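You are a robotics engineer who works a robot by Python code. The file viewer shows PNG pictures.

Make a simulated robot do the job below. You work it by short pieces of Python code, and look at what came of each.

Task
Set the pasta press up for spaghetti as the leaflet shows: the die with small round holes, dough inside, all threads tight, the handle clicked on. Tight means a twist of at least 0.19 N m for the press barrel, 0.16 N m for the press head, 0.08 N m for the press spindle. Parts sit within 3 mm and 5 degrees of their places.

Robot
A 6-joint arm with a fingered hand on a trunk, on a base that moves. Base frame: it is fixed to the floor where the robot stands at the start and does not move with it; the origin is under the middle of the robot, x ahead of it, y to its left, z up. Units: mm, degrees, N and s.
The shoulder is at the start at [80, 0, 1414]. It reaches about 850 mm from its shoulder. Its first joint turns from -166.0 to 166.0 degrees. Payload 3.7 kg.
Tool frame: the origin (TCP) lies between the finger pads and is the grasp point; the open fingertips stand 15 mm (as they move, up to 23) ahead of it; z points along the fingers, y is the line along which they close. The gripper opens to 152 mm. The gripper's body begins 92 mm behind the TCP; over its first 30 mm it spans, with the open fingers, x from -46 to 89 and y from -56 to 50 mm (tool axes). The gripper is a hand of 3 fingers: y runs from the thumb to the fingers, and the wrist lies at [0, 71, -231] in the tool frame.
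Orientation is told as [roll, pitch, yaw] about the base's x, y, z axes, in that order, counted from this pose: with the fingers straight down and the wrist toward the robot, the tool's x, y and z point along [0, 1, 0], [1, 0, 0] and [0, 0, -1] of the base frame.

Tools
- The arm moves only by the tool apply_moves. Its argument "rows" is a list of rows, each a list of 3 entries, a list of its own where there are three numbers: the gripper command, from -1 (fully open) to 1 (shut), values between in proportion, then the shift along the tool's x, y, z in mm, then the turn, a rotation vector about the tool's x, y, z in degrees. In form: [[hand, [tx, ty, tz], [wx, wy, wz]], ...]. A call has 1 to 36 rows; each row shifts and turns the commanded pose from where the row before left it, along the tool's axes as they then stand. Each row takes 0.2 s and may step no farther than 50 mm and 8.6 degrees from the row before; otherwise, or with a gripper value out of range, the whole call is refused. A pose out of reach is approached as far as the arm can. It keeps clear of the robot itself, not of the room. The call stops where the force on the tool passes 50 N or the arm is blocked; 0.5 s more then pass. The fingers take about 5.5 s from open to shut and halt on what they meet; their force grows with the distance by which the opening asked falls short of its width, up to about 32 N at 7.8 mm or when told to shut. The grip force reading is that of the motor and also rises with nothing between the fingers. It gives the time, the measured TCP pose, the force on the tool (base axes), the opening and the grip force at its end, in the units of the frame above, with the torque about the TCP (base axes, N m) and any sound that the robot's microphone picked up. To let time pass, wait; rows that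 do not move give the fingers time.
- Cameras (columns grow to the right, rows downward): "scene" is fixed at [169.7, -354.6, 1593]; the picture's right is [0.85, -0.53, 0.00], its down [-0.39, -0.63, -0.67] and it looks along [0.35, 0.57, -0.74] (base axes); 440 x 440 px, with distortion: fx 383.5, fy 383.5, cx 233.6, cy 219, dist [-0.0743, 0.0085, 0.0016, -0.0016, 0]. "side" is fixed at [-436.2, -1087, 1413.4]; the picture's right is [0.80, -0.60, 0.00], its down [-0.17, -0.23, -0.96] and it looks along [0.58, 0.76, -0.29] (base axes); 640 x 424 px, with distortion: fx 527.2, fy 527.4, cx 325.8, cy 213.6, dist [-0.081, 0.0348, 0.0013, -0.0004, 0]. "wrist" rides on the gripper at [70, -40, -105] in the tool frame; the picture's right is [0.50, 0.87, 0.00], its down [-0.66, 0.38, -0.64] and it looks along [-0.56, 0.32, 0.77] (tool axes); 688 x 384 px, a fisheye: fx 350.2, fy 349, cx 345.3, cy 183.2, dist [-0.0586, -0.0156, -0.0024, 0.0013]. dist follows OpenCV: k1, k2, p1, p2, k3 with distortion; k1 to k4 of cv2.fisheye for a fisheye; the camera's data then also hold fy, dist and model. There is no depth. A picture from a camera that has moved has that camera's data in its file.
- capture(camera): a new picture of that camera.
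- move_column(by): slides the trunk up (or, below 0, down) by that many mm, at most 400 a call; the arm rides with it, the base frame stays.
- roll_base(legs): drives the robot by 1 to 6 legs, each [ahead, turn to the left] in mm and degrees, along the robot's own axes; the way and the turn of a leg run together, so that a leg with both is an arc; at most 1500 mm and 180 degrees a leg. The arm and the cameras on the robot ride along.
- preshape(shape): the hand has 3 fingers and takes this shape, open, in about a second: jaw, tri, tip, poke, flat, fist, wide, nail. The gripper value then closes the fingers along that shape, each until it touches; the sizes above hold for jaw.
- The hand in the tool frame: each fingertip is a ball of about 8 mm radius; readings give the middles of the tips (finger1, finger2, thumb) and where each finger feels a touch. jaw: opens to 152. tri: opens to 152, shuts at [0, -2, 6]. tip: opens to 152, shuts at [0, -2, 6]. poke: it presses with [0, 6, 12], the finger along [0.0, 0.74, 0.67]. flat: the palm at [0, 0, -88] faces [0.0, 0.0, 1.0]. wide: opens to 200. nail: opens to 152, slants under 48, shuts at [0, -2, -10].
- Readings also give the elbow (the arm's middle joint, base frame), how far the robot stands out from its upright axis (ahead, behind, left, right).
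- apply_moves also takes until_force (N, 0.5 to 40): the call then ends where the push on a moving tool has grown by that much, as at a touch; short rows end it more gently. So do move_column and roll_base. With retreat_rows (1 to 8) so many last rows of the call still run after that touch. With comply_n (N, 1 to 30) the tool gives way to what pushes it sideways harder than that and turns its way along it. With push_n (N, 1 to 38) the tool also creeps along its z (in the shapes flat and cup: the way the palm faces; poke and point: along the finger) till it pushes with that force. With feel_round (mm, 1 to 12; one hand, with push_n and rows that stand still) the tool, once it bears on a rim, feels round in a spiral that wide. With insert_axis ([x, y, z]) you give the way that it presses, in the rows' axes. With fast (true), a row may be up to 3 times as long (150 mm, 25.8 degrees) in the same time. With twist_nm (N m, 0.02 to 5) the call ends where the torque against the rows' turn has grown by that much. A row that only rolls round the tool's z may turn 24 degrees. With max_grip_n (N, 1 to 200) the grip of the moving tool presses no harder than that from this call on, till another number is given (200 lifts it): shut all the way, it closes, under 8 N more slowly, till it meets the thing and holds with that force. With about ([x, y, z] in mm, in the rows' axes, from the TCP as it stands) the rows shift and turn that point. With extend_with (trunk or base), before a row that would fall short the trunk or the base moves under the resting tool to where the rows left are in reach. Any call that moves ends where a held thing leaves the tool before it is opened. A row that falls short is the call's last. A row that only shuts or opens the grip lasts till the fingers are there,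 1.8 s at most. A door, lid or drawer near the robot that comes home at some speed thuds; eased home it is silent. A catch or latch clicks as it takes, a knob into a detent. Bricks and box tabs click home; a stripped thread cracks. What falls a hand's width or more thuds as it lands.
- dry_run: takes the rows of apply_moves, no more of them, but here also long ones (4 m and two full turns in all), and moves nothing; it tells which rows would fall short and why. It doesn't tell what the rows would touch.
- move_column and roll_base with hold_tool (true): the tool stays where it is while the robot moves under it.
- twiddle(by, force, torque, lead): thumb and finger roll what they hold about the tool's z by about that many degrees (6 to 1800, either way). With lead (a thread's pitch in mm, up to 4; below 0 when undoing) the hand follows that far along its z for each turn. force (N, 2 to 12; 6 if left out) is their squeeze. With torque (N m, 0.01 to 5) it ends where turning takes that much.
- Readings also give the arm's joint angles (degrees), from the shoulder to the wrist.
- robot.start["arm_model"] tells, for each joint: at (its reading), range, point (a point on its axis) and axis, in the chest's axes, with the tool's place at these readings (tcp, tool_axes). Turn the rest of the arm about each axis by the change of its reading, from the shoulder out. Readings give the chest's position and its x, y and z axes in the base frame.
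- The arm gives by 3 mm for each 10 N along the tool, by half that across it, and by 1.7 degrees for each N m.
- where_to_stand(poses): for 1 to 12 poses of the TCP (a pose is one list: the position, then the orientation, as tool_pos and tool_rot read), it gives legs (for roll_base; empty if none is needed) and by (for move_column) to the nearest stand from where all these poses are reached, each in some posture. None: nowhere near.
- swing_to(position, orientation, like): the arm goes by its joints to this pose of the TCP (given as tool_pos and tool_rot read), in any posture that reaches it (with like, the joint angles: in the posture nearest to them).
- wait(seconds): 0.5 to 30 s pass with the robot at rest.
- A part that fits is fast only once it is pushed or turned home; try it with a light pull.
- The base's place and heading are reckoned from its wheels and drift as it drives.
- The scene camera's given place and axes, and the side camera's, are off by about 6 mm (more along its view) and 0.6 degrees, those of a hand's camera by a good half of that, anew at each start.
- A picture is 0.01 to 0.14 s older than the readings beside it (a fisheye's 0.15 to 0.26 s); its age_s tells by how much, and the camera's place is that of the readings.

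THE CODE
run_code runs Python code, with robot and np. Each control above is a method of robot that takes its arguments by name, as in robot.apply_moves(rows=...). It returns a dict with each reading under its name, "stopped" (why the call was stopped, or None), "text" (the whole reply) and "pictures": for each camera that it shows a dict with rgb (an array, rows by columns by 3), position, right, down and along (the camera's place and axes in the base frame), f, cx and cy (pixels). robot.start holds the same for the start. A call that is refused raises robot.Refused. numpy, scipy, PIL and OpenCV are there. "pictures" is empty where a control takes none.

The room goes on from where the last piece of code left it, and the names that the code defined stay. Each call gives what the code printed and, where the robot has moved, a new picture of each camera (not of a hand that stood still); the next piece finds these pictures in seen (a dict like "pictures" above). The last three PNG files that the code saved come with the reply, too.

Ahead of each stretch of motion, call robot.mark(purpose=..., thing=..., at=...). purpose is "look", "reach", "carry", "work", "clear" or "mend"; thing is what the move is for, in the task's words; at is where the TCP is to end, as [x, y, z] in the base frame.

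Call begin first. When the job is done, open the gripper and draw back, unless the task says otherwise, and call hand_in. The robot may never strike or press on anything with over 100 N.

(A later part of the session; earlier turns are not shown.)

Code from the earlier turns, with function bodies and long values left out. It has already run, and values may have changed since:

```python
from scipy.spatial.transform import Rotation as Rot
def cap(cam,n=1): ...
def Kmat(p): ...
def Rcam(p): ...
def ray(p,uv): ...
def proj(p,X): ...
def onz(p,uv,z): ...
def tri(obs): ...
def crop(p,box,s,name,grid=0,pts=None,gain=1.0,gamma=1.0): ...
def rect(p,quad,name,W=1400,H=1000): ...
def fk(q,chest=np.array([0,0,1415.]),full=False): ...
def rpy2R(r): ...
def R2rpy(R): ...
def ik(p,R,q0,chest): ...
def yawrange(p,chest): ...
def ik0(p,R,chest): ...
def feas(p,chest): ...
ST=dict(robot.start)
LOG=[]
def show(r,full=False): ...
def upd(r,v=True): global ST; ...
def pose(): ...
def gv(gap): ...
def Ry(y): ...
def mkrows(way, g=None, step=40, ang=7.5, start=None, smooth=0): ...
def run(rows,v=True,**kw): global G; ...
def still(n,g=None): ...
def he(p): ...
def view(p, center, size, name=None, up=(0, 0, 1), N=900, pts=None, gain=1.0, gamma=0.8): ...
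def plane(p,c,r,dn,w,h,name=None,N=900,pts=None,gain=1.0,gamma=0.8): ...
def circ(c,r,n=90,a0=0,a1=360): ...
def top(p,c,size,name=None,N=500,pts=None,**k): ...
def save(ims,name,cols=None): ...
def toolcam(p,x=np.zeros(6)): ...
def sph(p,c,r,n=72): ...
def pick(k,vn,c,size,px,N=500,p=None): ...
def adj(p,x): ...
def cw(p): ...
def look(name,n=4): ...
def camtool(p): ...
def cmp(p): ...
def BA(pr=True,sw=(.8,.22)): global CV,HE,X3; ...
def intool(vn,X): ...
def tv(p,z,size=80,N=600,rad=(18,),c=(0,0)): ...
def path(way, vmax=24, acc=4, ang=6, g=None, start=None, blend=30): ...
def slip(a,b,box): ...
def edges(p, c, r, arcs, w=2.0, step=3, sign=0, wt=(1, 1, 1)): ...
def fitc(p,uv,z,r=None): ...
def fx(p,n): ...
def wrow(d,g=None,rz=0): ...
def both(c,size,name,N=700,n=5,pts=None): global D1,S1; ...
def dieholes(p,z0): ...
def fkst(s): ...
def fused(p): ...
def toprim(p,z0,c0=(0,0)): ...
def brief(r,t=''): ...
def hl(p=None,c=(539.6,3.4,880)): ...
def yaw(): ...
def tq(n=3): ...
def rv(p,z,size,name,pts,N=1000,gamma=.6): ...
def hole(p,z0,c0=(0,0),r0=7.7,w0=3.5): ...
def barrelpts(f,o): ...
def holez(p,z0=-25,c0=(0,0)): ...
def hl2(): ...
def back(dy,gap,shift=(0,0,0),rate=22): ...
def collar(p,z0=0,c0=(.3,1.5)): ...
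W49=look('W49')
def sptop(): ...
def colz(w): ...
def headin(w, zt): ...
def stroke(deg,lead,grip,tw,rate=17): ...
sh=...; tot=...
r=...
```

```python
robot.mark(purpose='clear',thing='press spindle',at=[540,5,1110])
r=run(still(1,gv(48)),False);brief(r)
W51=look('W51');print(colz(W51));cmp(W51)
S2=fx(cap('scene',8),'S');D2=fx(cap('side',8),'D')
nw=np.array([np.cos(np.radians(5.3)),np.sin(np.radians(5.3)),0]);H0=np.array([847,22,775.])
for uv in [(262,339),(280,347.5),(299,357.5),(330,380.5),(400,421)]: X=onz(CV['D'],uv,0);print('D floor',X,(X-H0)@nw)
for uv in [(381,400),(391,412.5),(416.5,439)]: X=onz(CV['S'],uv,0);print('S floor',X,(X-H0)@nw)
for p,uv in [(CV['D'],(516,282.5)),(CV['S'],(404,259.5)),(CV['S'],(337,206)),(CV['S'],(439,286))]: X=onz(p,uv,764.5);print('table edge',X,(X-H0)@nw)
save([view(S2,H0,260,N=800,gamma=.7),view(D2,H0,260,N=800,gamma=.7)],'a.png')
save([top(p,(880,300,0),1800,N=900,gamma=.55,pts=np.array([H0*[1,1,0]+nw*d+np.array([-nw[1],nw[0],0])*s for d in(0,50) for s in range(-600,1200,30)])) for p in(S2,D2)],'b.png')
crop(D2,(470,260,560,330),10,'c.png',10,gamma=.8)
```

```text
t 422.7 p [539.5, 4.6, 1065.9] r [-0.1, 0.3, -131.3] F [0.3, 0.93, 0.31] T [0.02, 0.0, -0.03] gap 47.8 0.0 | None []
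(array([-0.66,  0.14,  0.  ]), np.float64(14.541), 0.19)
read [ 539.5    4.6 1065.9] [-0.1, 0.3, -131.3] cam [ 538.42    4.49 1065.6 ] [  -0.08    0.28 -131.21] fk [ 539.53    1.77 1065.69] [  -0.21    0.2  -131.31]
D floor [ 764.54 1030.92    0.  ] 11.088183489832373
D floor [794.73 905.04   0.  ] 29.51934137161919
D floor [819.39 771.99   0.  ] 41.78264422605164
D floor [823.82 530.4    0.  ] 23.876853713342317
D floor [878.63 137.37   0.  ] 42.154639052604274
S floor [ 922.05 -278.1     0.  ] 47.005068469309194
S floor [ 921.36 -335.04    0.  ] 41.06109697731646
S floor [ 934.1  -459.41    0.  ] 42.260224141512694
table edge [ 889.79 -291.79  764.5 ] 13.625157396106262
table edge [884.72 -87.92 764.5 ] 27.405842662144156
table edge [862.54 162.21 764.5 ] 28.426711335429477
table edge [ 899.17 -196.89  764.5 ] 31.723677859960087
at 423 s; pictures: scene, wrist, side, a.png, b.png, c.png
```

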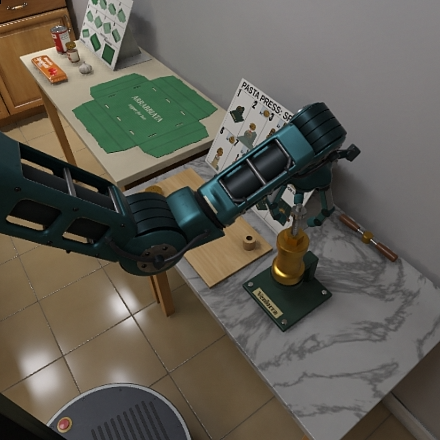

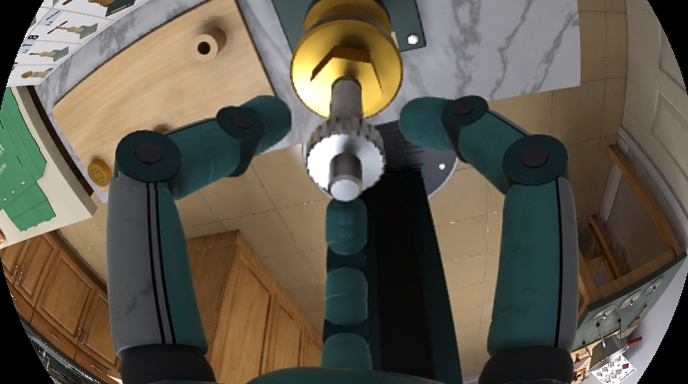

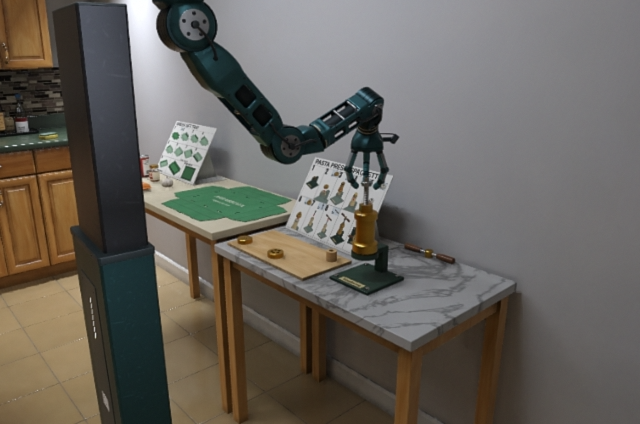

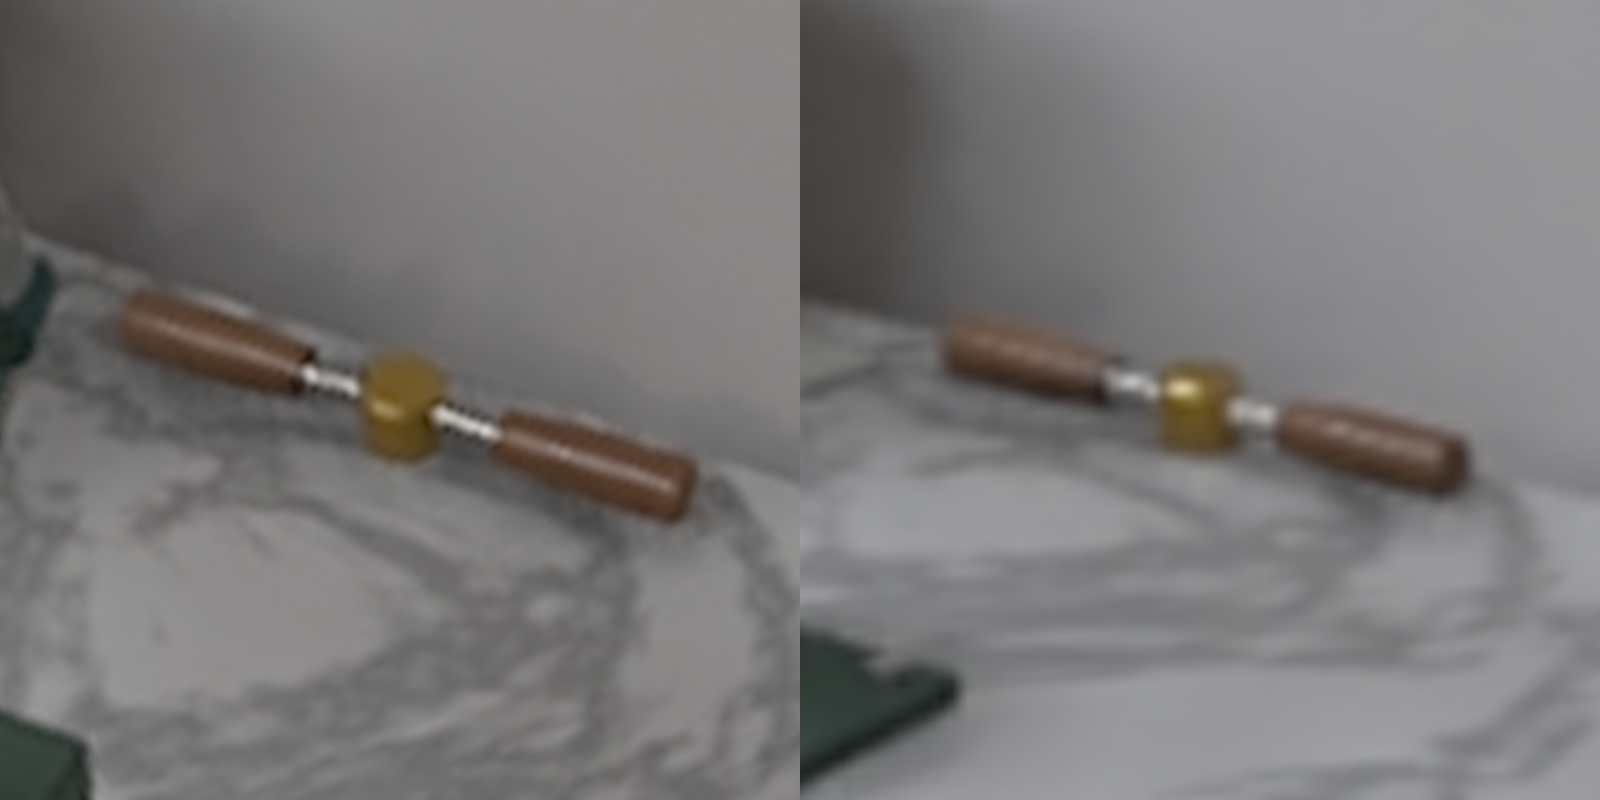

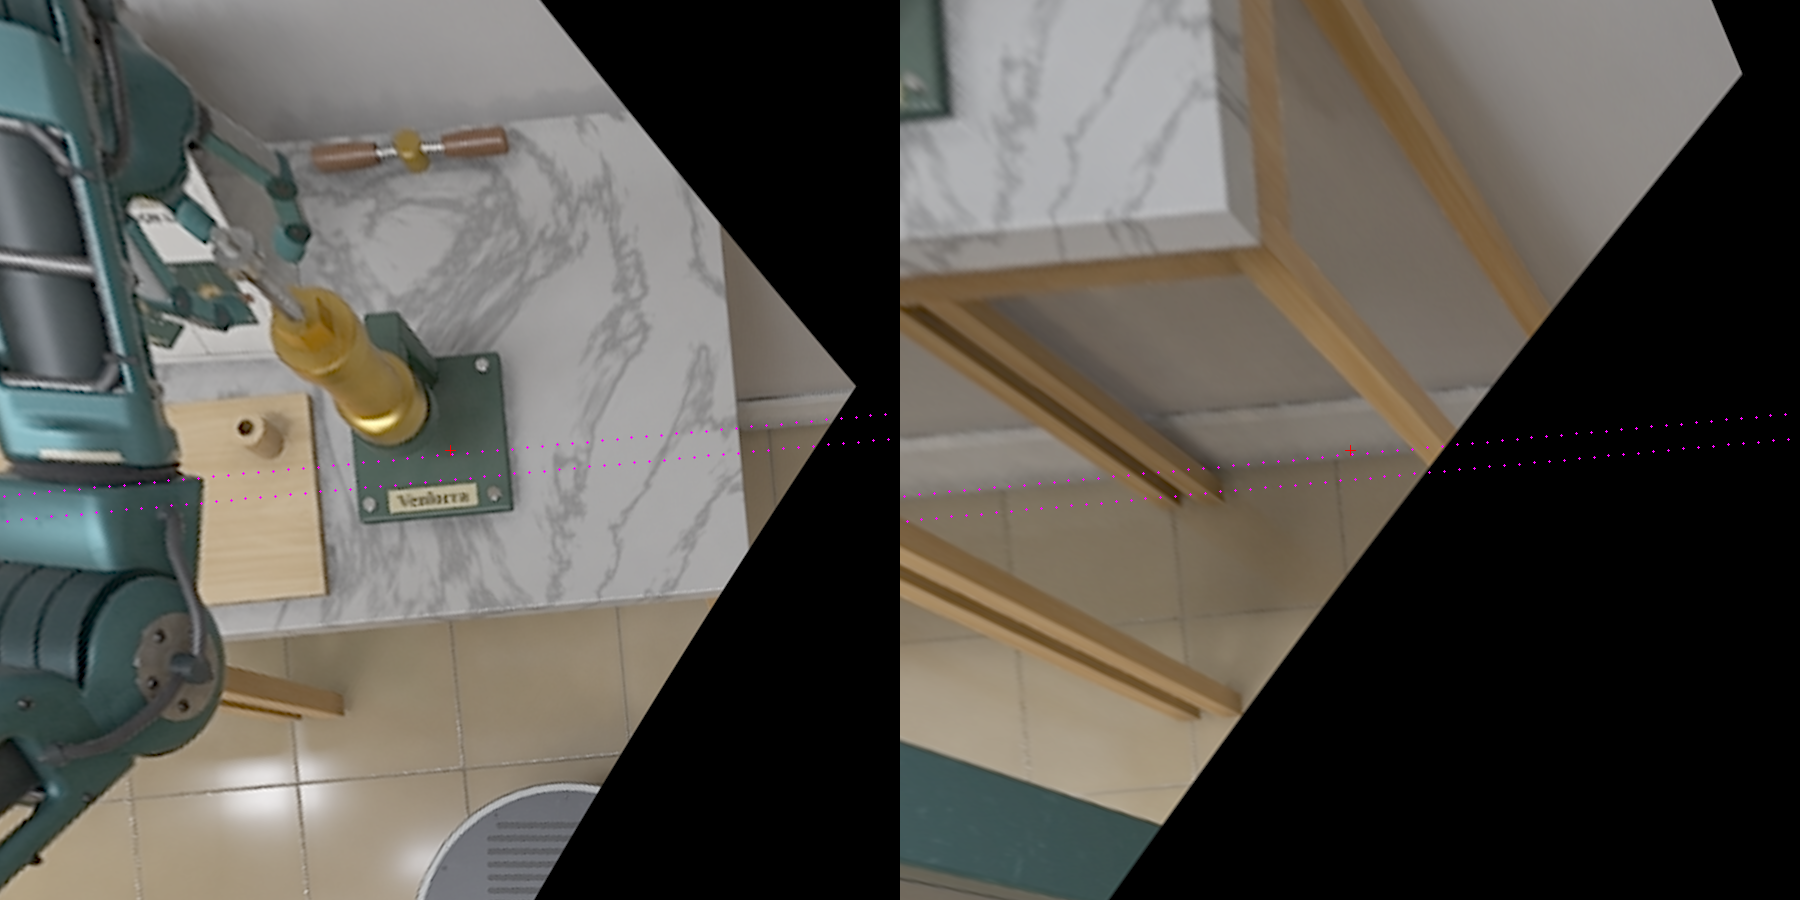

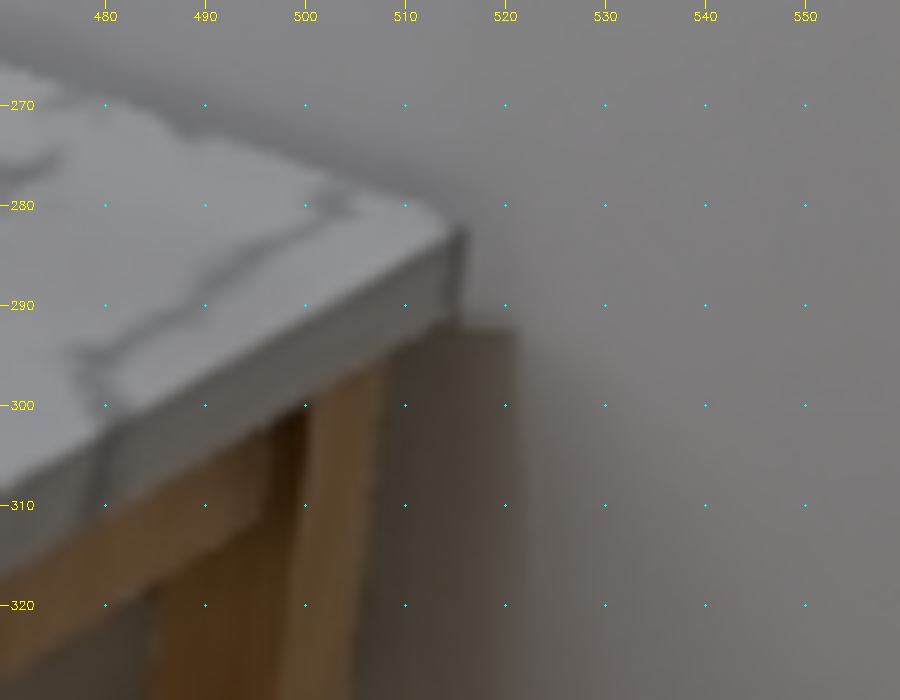

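```python
def arm(q,base,trunk):
    c,s=np.cos(np.radians(base[2])),np.sin(np.radians(base[2]));A=np.array([[c,-s,0],[s,c,0],[0,0,1]]);o=np.array([base[0],base[1],trunk])
    t,R,P=fk(q,np.zeros(3),True);return A@t+o,A@R,P@A.T+o
t,R,P=arm(ST['joint angles'],(-51.5,-1.5,.4),1475)
print(t,P)
def rings(p,P,rs): return np.vstack([proj(p,sph(p,c,r_,48)) for c,r_ in zip(P,rs)])
PP=[P[3],(P[1]+P[3])/2,P[4],P[5],P[6],t+R@[0,0,-115],t+R@[70,-40,-105]];rs=[60,65,50,50,40,50,20]
save([crop(S2,(40,60,360,300),3.2,None,pts=rings(S2,PP,rs),gamma=.6),crop(D2,(220,50,420,200),5.12,None,pts=rings(D2,PP,rs),gamma=.6)],'a.png')
t0,R0_,P0_=arm(robot.start['joint angles'],(0,1,0),1415)
PP=[P0_[3],P0_[4],P0_[5],P0_[6],t0+R0_@[0,0,-115]];rs=[60,50,50,40,50]
save([crop(CV['S'],(10,0,170,150),5,None,pts=rings(S2,PP,rs),gamma=.6),crop(CV['D'],(150,25,310,175),5,None,pts=rings(D2,PP,rs),gamma=.6)],'b.png')
LC={'TL':X3['leafTL'],'TR':X3['leafTR'],'BL':X3['leafBL'],'BR':np.array([640,140,766.])}
save([view(p,c,120,N=300) for p in(CV['W1'],CV['W0'],cw(W49),CV['S']) for c in LC.values()],'c.png',4)
```

```text
[ 539.51    4.39 1065.69] [[  28.5    -1.24 1573.3 ]
 [  28.48   -1.23 1475.1 ]
 [  84.68   -7.05 1389.65]
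 [ 244.87  -23.88 1209.75]
 [ 334.91  -33.38 1216.11]
 [ 493.03  -49.92 1296.05]
 [ 522.7   -15.87 1242.57]]
at 423 s; pictures: b.png, c.png
```

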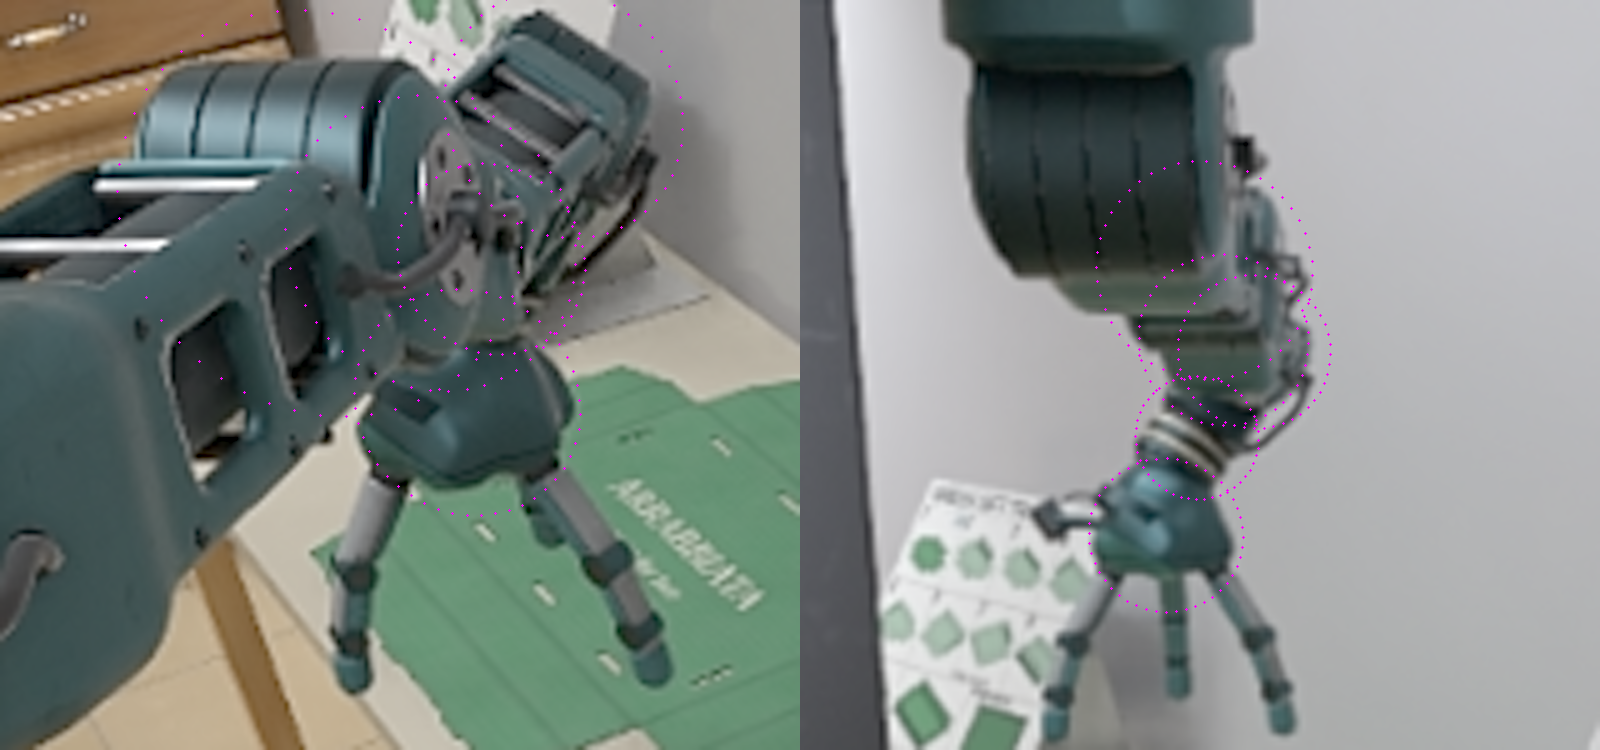

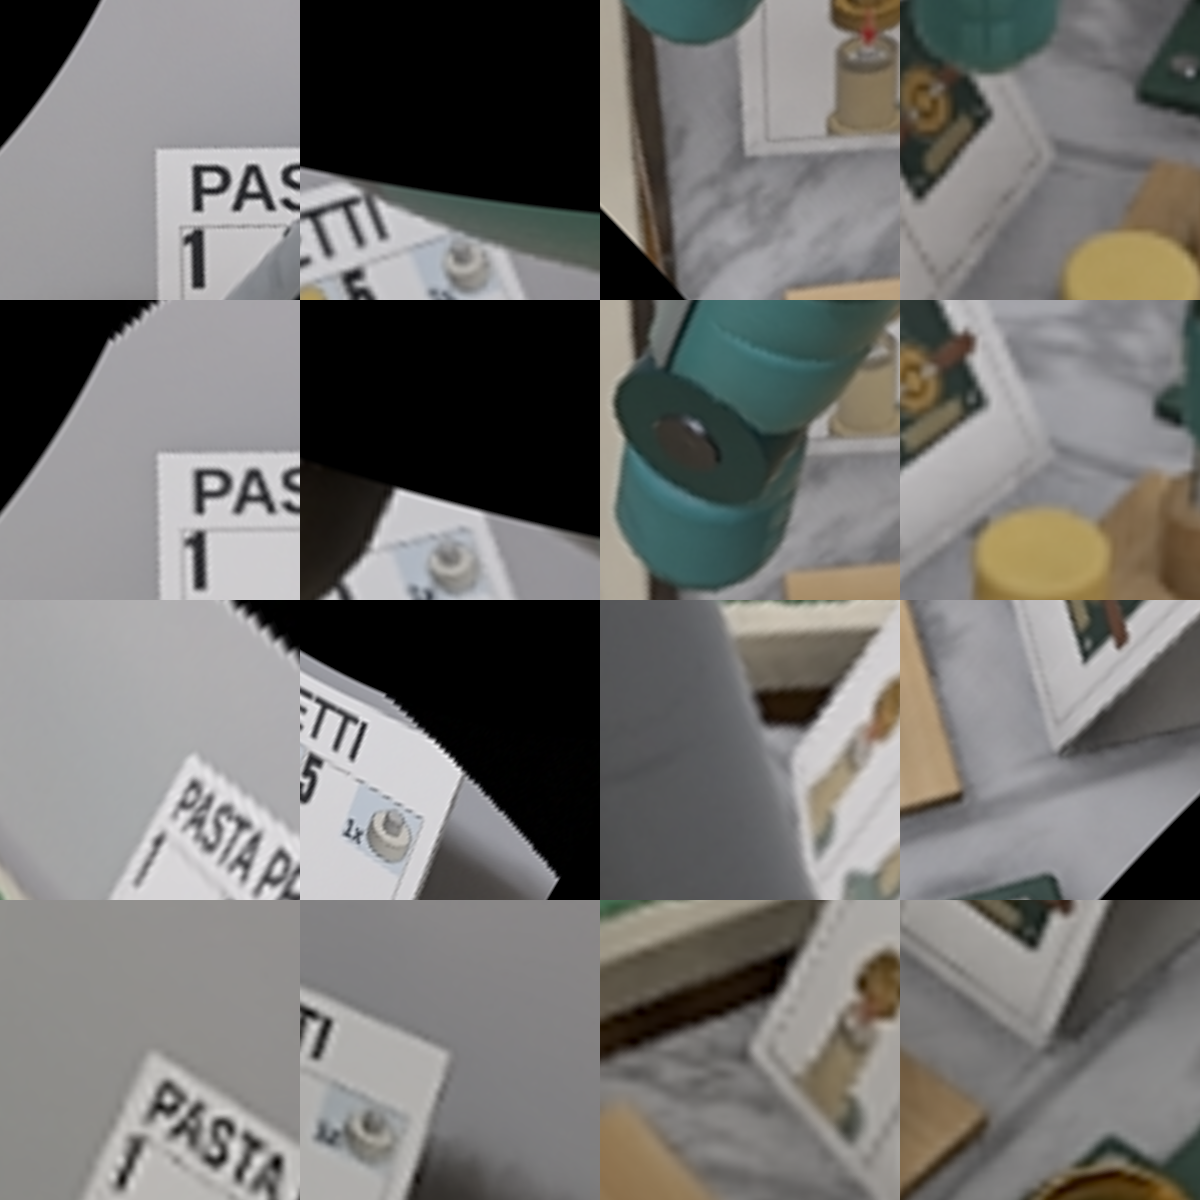

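```python
LTR,LBR,LTL=np.array([790,145,1026.]),np.array([638,137,765.]),np.array([771,567,1026.])
uu,vv=np.meshgrid(np.r_[0:.2:.03,.2:1.01:.05],np.linspace(0,1,30))
LEAF=LTR+uu.reshape(-1,1)*(LTL-LTR)+vv.reshape(-1,1)*(LBR-LTR)
LEAF=np.vstack([LEAF,np.linspace(LTR,[850,150,765],20),np.linspace(LBR,[850,150,765],10)])
from scipy.spatial import cKDTree
LT=cKDTree(LEAF)
def spheres(q,base,trunk,kn=58):
    t,R,P=arm(q,base,trunk);S=[]
    for a,b,r0,r1,n in[(P[1],P[3],85,64,10),(P[3],P[4],64,52,4),(P[4],P[5],52,50,8),(P[5],P[6],50,40,3),(P[6],t+R@[0,0,-118],40,46,3)]:
        for s in np.linspace(0,1,n): S.append(np.r_[a+(b-a)*s,r0+(r1-r0)*s])
    S.append(np.r_[t+R@[74,-43,-110],22])
    for a in(30,150,270):
        d=np.array([np.cos(np.radians(a)),np.sin(np.radians(a)),0]);S.append(np.r_[t+R@(d*kn+[0,0,-38]),14]);S.append(np.r_[t+R@(d*34+[0,0,6]),9])
    return np.array(S)
def clr(q,base,trunk):
    S=spheres(q,base,trunk);X,r_=S[:,:3],S[:,3]
    rad=np.hypot(X[:,0]-540.3,X[:,1]-4)
    pr=min((np.hypot(np.maximum(rad-a,0),np.maximum(X[:,2]-z,0))-r_).min() for a,z in[(34,1000),(15,1083)])
    return np.round([pr,(LT.query(X)[0]-r_).min(),(55-(X-H0)@nw-r_).min()])
def ikb(p,R,base,trunk,q0=None):
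    c,s=np.cos(np.radians(base[2])),np.sin(np.radians(base[2]));A=np.array([[c,-s,0],[s,c,0],[0,0,1]]);o=np.array([base[0],base[1],trunk])
    return ik0(A.T@(np.array(p)-o),A.T@R,np.zeros(3)) if q0 is None else ik(A.T@(np.array(p)-o),A.T@R,q0,np.zeros(3))
tw_=np.array([-nw[1],nw[0],0])
def Rg(a,b,y=125.5): return Rot.from_rotvec(np.radians(-a*tw_+b*nw)).as_matrix()@Ry(y)   # a: lean to the robot, b: lean to the right
print(Rg(5,5)@[0,0,-100])
for base in[(200,0,0),(260,0,0),(330,0,0),(400,0,0),(250,100,30),(330,100,30),(250,-60,-20),(330,-40,-20)]:
    for tr in(1475,1420,1360,1300):
        o=[]
        for z in(782,830):
            q,e=ikb((849,22,z),Rg(4,4),base,tr)
            o.append((clr(q,base,tr),q.round(0)) if e<1 else None)
        if o[0] is not None: print(base,tr,o[0][0],o[0][1],o[1][0] if o[1] else None)
```

```text
[-7.86 -9.47 99.24]
(200, 0, 0) 1300 [-52.  33.  12.] [  -7.   44.    0.   40.  -35.  -63. -106.] [-51.  40.  12.]
(260, 0, 0) 1360 [-56.  33.  12.] [  -8.   30.    0.   52.  -36.  -63. -105.] [-55.  40.  12.]
(260, 0, 0) 1300 [-55.  33.  12.] [  -8.   28.    0.   68.  -32.  -75. -113.] [-56.  40.  12.]
(330, 0, 0) 1475 [46. 33. 12.] [ -9.  29.   0.  26. -50. -43. -80.] [ 9. 40. 12.]
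(330, 0, 0) 1420 [-39.  33.  12.] [ -9.  19.   0.  58. -38. -59. -99.] [-45.  40.  12.]
(330, 0, 0) 1360 [-62.  33.  12.] [  -9.   16.    0.   76.  -34.  -71. -109.] [-62.  40.  12.]
(330, 0, 0) 1300 [-64.  33.  12.] [  -9.   16.    0.   89.  -32.  -82. -116.] [-64.  40.  12.]
(400, 0, 0) 1475 [-6. 33. 12.] [-11.   9.   0.  59. -42. -54. -91.] [-16.  40.  12.]
(400, 0, 0) 1420 [-64.  33.  12.] [ -11.    5.    0.   77.  -36.  -65. -102.] [-64.  40.  12.]
(400, 0, 0) 1360 [-66.  33.  12.] [ -11.    3.    0.   92.  -34.  -76. -110.] [-66.  40.  12.]
(400, 0, 0) 1300 [-69.  33.  12.] [ -11.    4.    0.  104.  -33.  -87. -117.] [-71.  40.  12.]
(250, 100, 30) 1360 [23. 30. 12.] [  39.   37.    0.   39.  -31.  -49. -118.] [22. 39. 12.]
(250, 100, 30) 1300 [ 9. 29. 12.] [  39.   33.    0.   60.  -26.  -63. -127.] [11. 37. 12.]
(330, 100, 30) 1420 [33. 29. 12.] [  41.   22.    0.   53.  -31.  -46. -119.] [32. 39. 12.]
(330, 100, 30) 1360 [20. 28. 12.] [  41.   18.    0.   72.  -26.  -60. -128.] [22. 36. 12.]
(330, 100, 30) 1300 [11. 27. 12.] [  41.   18.    0.   85.  -23.  -72. -134.] [ 9. 34. 12.]
(250, -60, -20) 1360 [-16.  33.  12.] [-38.  42.   0.  29. -41. -60. -88.] [-39.  40.  12.]
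(250, -60, -20) 1300 [-57.  33.  12.] [ -38.   36.    0.   55.  -36.  -75. -101.] [-57.  40.  12.]
(330, -40, -20) 1420 [-23.  33.  12.] [-38.  24.   0.  50. -40. -62. -89.] [-34.  40.  12.]
(330, -40, -20) 1360 [-54.  33.  12.] [ -38.   20.    0.   70.  -36.  -75. -100.] [-53.  40.  12.]
(330, -40, -20) 1300 [-64.  33.  12.] [ -38.   19.    0.   83.  -35.  -86. -108.] [-64.  40.  12.]
at 423 s; pictures: none, as the robot has not moved
```

```python
B0=np.array([-51.5,-2.,.4])
def arc(b,L,th,s=1):
    h=np.radians(b[2]);t=np.radians(th)*s;rho=L/np.radians(th);dx,dy=rho*np.sin(t),rho*(1-np.cos(t))
    return np.array([b[0]+dx*np.cos(h)-dy*np.sin(h),b[1]+dx*np.sin(h)+dy*np.cos(h),b[2]+th*s])
RH=Rg(4,4)
for L,th in[(360,48),(330,55),(390,50),(350,62)]:
    b=arc(B0,L,th);print('base',b,'leg',np.hypot(b[0]-359,b[1]-518).round())
    for tr in(1475,1400,1360,1320):
        s=''
        for p in[(849,22,780),(835,15,900),(760,0,1000),(700,0,1115),(540,4,1115),(540,4,1080)]:
            q,e=ikb(p,RH,b,tr);s+=(str(clr(q,b,tr))+' q3 %d q5 %d q6 %d'%(q[3],q[5],q[6]) if e<1 else 'X')+' | '
        print('  ',tr,s)
```

```text
base [266.84 142.41  48.4 ] leg 387.0
   1475 X | [92. 80. 27.] q3 39 q5 -44 q6 -127 | [ 69.  83. 103.] q3 88 q5 -75 q6 -147 | [ 90. 153. 163.] q3 116 q5 -101 q6 -157 | [ 21. 261. 322.] q3 144 q5 -110 q6 -169 | [ 10. 244. 322.] q3 140 q5 -101 q6 -168 | 
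   1400 X | [56. 80. 27.] q3 63 q5 -63 q6 -137 | [ 42.  83. 103.] q3 98 q5 -88 q6 -151 | [ 40. 152. 163.] q3 120 q5 -114 q6 -160 | X | X | 
   1360 [59. 27. 12.] q3 24 q5 -38 q6 -120 | [49. 80. 27.] q3 70 q5 -71 q6 -140 | [ 31.  83. 103.] q3 102 q5 -95 q6 -153 | X | X | X | 
   1320 [48. 25. 12.] q3 46 q5 -52 q6 -130 | [47. 76. 27.] q3 77 q5 -78 q6 -143 | [ 26.  83. 103.] q3 105 q5 -102 q6 -154 | X | X | X | 
base [229.07 146.56  55.4 ] leg 394.0
   1475 X | X | [ 81.  83. 103.] q3 75 q5 -69 q6 -144 | [ 94. 153. 163.] q3 104 q5 -96 q6 -154 | [ 21. 261. 322.] q3 136 q5 -108 q6 -166 | [ 10. 244. 322.] q3 132 q5 -99 q6 -165 | 
   1400 X | [75. 80. 27.] q3 38 q5 -52 q6 -131 | [ 50.  83. 103.] q3 85 q5 -83 q6 -148 | [ 61. 153. 163.] q3 109 q5 -108 q6 -158 | X | X | 
   1360 X | [57. 80. 27.] q3 50 q5 -62 q6 -136 | [ 37.  83. 103.] q3 89 q5 -90 q6 -150 | [ 39. 153. 163.] q3 110 q5 -114 q6 -159 | X | X | 
   1320 X | [48. 80. 27.] q3 58 q5 -70 q6 -139 | [ 28.  83. 103.] q3 92 q5 -96 q6 -152 | X | X | X | 
base [289.73 160.03  50.4 ] leg 365.0
   1475 X | [92. 80. 27.] q3 47 q5 -47 q6 -133 | [ 74.  83. 103.] q3 91 q5 -75 q6 -150 | [ 93. 153. 163.] q3 118 q5 -101 q6 -160 | X | X | 
   1400 X | [65. 80. 27.] q3 68 q5 -64 q6 -141 | [ 49.  83. 103.] q3 101 q5 -89 q6 -154 | X | X | X | 
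   1360 [64. 25. 12.] q3 38 q5 -43 q6 -129 | [60. 78. 27.] q3 75 q5 -72 q6 -144 | [ 39.  83. 103.] q3 105 q5 -96 q6 -155 | X | X | X | 
   1320 [54. 22. 12.] q3 53 q5 -54 q6 -135 | [54. 73. 27.] q3 81 q5 -79 q6 -146 | [ 35.  83. 103.] q3 108 q5 -103 q6 -157 | X | X | X | 
base [232.88 171.59  62.4 ] leg 369.0
   1475 X | X | [ 93.  83. 103.] q3 69 q5 -66 q6 -147 | [ 94. 153. 163.] q3 100 q5 -93 q6 -156 | [ 21. 261. 322.] q3 131 q5 -106 q6 -168 | [ 10. 244. 322.] q3 128 q5 -98 q6 -167 | 
   1400 X | [98. 80. 27.] q3 22 q5 -43 q6 -130 | [ 61.  83. 103.] q3 80 q5 -80 q6 -150 | [ 75. 153. 163.] q3 104 q5 -105 q6 -159 | X | X | 
   1360 X | [73. 80. 27.] q3 41 q5 -57 q6 -137 | [ 49.  83. 103.] q3 84 q5 -86 q6 -152 | [ 55. 153. 163.] q3 105 q5 -111 q6 -160 | X | X | 
   1320 X | [62. 80. 27.] q3 51 q5 -65 q6 -141 | [ 39.  83. 103.] q3 87 q5 -93 q6 -153 | X | X | X |
at 423 s; pictures: none, as the robot has not moved
```

```python
qa,e=ikb((545,4,1135),Ry(-131),B0,1475,ST['joint angles']);print(qa,e)
PH=np.array([655,0,1130.])
qb,e=ikb(PH,RH,B0,1475);print(qb,e)
for s in np.linspace(0,1,11):
    q=qa+(qb-qa)*s;print(round(s,1),arm(q,B0,1475)[0],clr(q,B0,1475))
q=qb
for s in np.linspace(0.1,1,10):
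    b=arc(B0,360,48,s);q,e=ikb(PH,RH,b,1475,q);print(b,q.round(0),round(e,1),clr(q,b,1475))
B1=b
for p,tr in[((750,10,1090),1475),((830,18,1035),1475),((830,18,965),1405),((830,18,895),1335),((845,22,840),1335),((849,22,780),1335)]:
    q,e=ikb(p,RH,B1,tr,q);print(p,tr,q.round(0),round(e,1),clr(q,B1,tr))
print('leg',onz(CV['S'],(168,316),0),onz(CV['D'],(238,423),0))
```

```text
[   6.2    39.44    0.     88.15   32.22 -100.01  138.88] 2.404418512236226e-13
[  -3.77   58.89    0.     45.83  -30.14  -79.84 -120.6 ] 2.6342653992970245e-12
0.0 [ 545.    4. 1135.] [ 39. 258. 253.]
0.1 [ 592.26  -32.63 1137.35] [ 44. 243. 229.]
0.2 [ 639.95  -55.92 1152.73] [ 95. 234. 216.]
0.3 [ 683.65  -61.35 1174.36] [113. 228. 189.]
0.4 [ 718.8   -48.74 1193.89] [129. 225. 155.]
0.5 [ 741.32  -22.76 1203.88] [140. 217. 137.]
0.6 [ 748.46    7.87 1200.19] [113. 200. 129.]
0.7 [ 739.67   32.62 1183.63] [ 88. 173. 127.]
0.8 [ 717.27   42.13 1160.03] [ 86. 163. 145.]
0.9 [ 686.52   31.06 1138.79] [ 92. 163. 172.]
1.0 [ 655.   -0. 1130.] [ 68. 185. 208.]
[-15.55  -0.24   5.2 ] [   2.   50.    0.   65.  -29.  -88. -126.] 0.0 [ 68. 185. 208.]
[20.12  4.52 10.  ] [   8.   44.    0.   79.  -29.  -94. -131.] 0.0 [ 68. 185. 208.]
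[55.27 12.25 14.8 ] [  14.   38.    0.   90.  -28.  -99. -134.] 0.0 [ 68. 185. 208.]
[89.65 22.89 19.6 ] [  21.   34.    0.   99.  -28. -102. -138.] 0.0 [ 68. 185. 208.]
[123.02  36.37  24.4 ] [  29.   30.    0.  107.  -27. -105. -142.] 0.0 [ 68. 185. 208.]
[155.14  52.6   29.2 ] [  37.   26.    0.  114.  -25. -106. -146.] 0.0 [ 68. 185. 208.]
[185.8   71.46  34.  ] [  46.   23.    0.  119.  -22. -108. -149.] 0.0 [ 68. 185. 208.]
[214.76  92.81  38.8 ] [  57.   21.    0.  123.  -19. -108. -153.] 0.0 [ 68. 185. 208.]
[241.84 116.52  43.6 ] [  67.   20.    0.  125.  -16. -108. -157.] 0.0 [ 68. 185. 208.]
[266.84 142.41  48.4 ] [  79.   19.    0.  126.  -11. -108. -161.] 0.0 [ 68. 185. 208.]
(750, 10, 1090) 1475 [  71.   26.    0.  104.  -16.  -93. -152.] 0.0 [ 93. 114. 112.]
(830, 18, 1035) 1475 [  66.   34.    0.   76.  -19.  -76. -142.] 0.0 [107.  98.  32.]
(830, 18, 965) 1405 [  66.   34.    0.   76.  -19.  -76. -142.] 0.0 [63. 82. 32.]
(830, 18, 895) 1335 [  66.   34.    0.   76.  -19.  -76. -142.] 0.0 [49. 75. 32.]
(845, 22, 840) 1335 [  65.   35.    0.   61.  -21.  -64. -136.] 0.0 [52. 40. 16.]
(849, 22, 780) 1335 [  65.   39.    0.   41.  -26.  -48. -128.] 0.0 [51. 26. 12.]
leg [355.23 512.36   0.  ] [349.15 521.56   0.  ]
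at 423 s; pictures: none, as the robot has not moved
```

```python
r=run(path([((541,4.5,1100),None),((548,4,1135),None)],vmax=24,acc=8,blend=8,g=gv(58)),False);brief(r)
robot.mark(purpose='reach',thing='handle',at=[849,22,782])
r=upd(robot.swing_to(position=PH.tolist(),orientation=R2rpy(RH).tolist(),like=qb.tolist()),False);print(r['text'])
if np.abs(np.array(r['joint angles'])-qb).max()<8:
    r=upd(robot.roll_base(legs=[[360,48]],hold_tool=True),False);print(r['text'])
```

```text
t 424.8 p [549.6, 6.7, 1134.4] r [-0.2, 0.2, -131.2] F [0.3, 0.5, 0.0] T [0.03, -0.02, 0.02] gap 58.4 0.1 | None []
clock: 430.4
tool_pos: [655.2, -0.6, 1130.3]
tool_rot: [-5.3, -1.6, 125.3]
ft_force: [0.1, -0.2, -0.2]
ft_torque: [-0.02, 0.02, 0.01]
finger_gap: 58.4
finger_force: 0.1
shape: tip
fingertips: [[33.2, 19.3, 6.0], [-34.1, 19.1, 5.6], [0.1, -37.2, 5.6]]
joint angles: [-3.7, 59.3, 0.0, 45.2, -30.3, -79.8, -120.4]
elbow: [337.5, 22.9, 1329.0]
trunk travel left (down, up): [-835.0, 5.0]
robot x, y, heading: [-51.5, -3.8, 0.4]
stands out: [757.0, 268.0, 304.0, 304.0]
chest position: [-52.1, -0.4, 1474.2]
chest axes: [[1.0, 0.0066, 0.0], [-0.0066, 1.0, 0.0], [0.0, 0.0, 1.0]]
clock: 438.2
tool_pos: [640.3, -10.3, 1129.2]
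tool_rot: [-5.7, -1.6, 125.1]
ft_force: [0.0, -0.1, 0.8]
ft_torque: [-0.04, -0.01, -0.02]
finger_gap: 58.4
finger_force: 0.1
shape: tip
fingertips: [[33.2, 19.3, 6.0], [-34.1, 19.1, 5.6], [0.1, -37.2, 5.6]]
joint angles: [78.7, 19.6, 0.0, 126.2, -11.1, -107.9, -161.0]
elbow: [430.9, 119.0, 1164.4]
trunk travel left (down, up): [-835.0, 5.0]
robot x, y, heading: [252.5, 135.6, 47.7]
stands out: [268.0, 268.0, 304.0, 463.0]
chest position: [253.9, 135.4, 1473.9]
chest axes: [[0.6721, 0.7405, -0.0002], [-0.7405, 0.6721, 0.0002], [0.0003, 0.0, 1.0]]
at 438 s; pictures: scene, wrist, side
```

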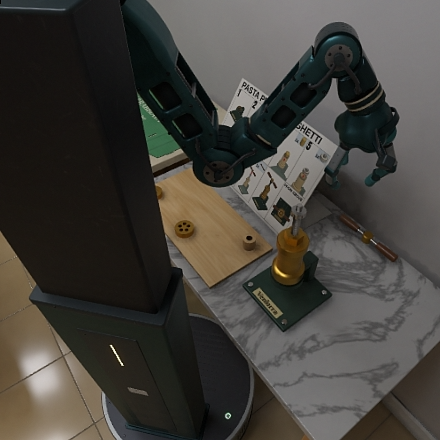

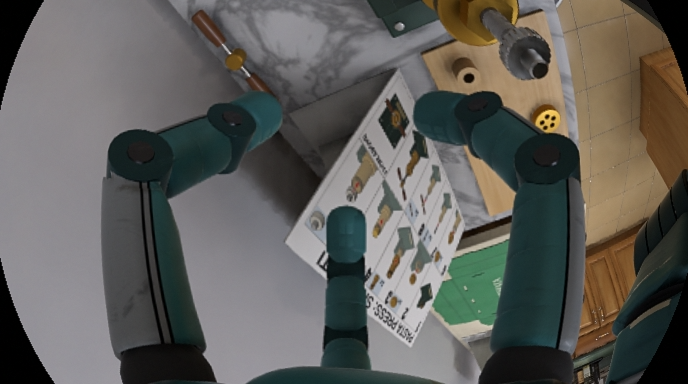

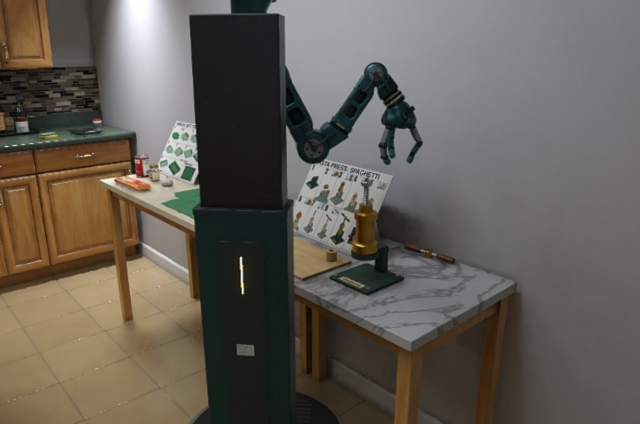

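```python
r=upd(robot.wait(seconds=.5),False);brief(r)
W52=look('W52',6);cmp(W52)
LM={'scrFL':X3['scrFL'],'boardFR':X3['boardFR'],'die5':X3['die5'],'boardNR':X3['boardNR'],'boardFL':X3['boardFL'],'spTop':np.array([540.4,3.8,1082.7]),'leafTR':LTR,'leafTL':X3['leafTL'],'holder':np.array([544,170,806.]),'hub':np.array([847,22,788.])}
save([top(cw(W52),c,100,N=380) for c in LM.values()],'a.png',5)
crop(W52,(150,0,600,384),3,'b.png',20,pts=proj(cw(W52),np.array(list(LM.values()))),gamma=.8)
```

```text
t 438.7 p [640.0, -10.5, 1129.3] r [-5.7, -1.5, 125.2] F [-0.01, 0.24, 0.22] T [-0.01, 0.02, 0.03] gap 58.4 0.0 | None []
read [ 640.   -10.5 1129.3] [-5.7, -1.5, 125.2] cam [ 637.63  -10.87 1131.19] [ -5.65  -1.49 125.18] fk [ 639.69  -11.4  1130.59] [ -5.66  -1.53 125.13]
at 439 s; pictures: scene, wrist, side, a.png, b.png
```

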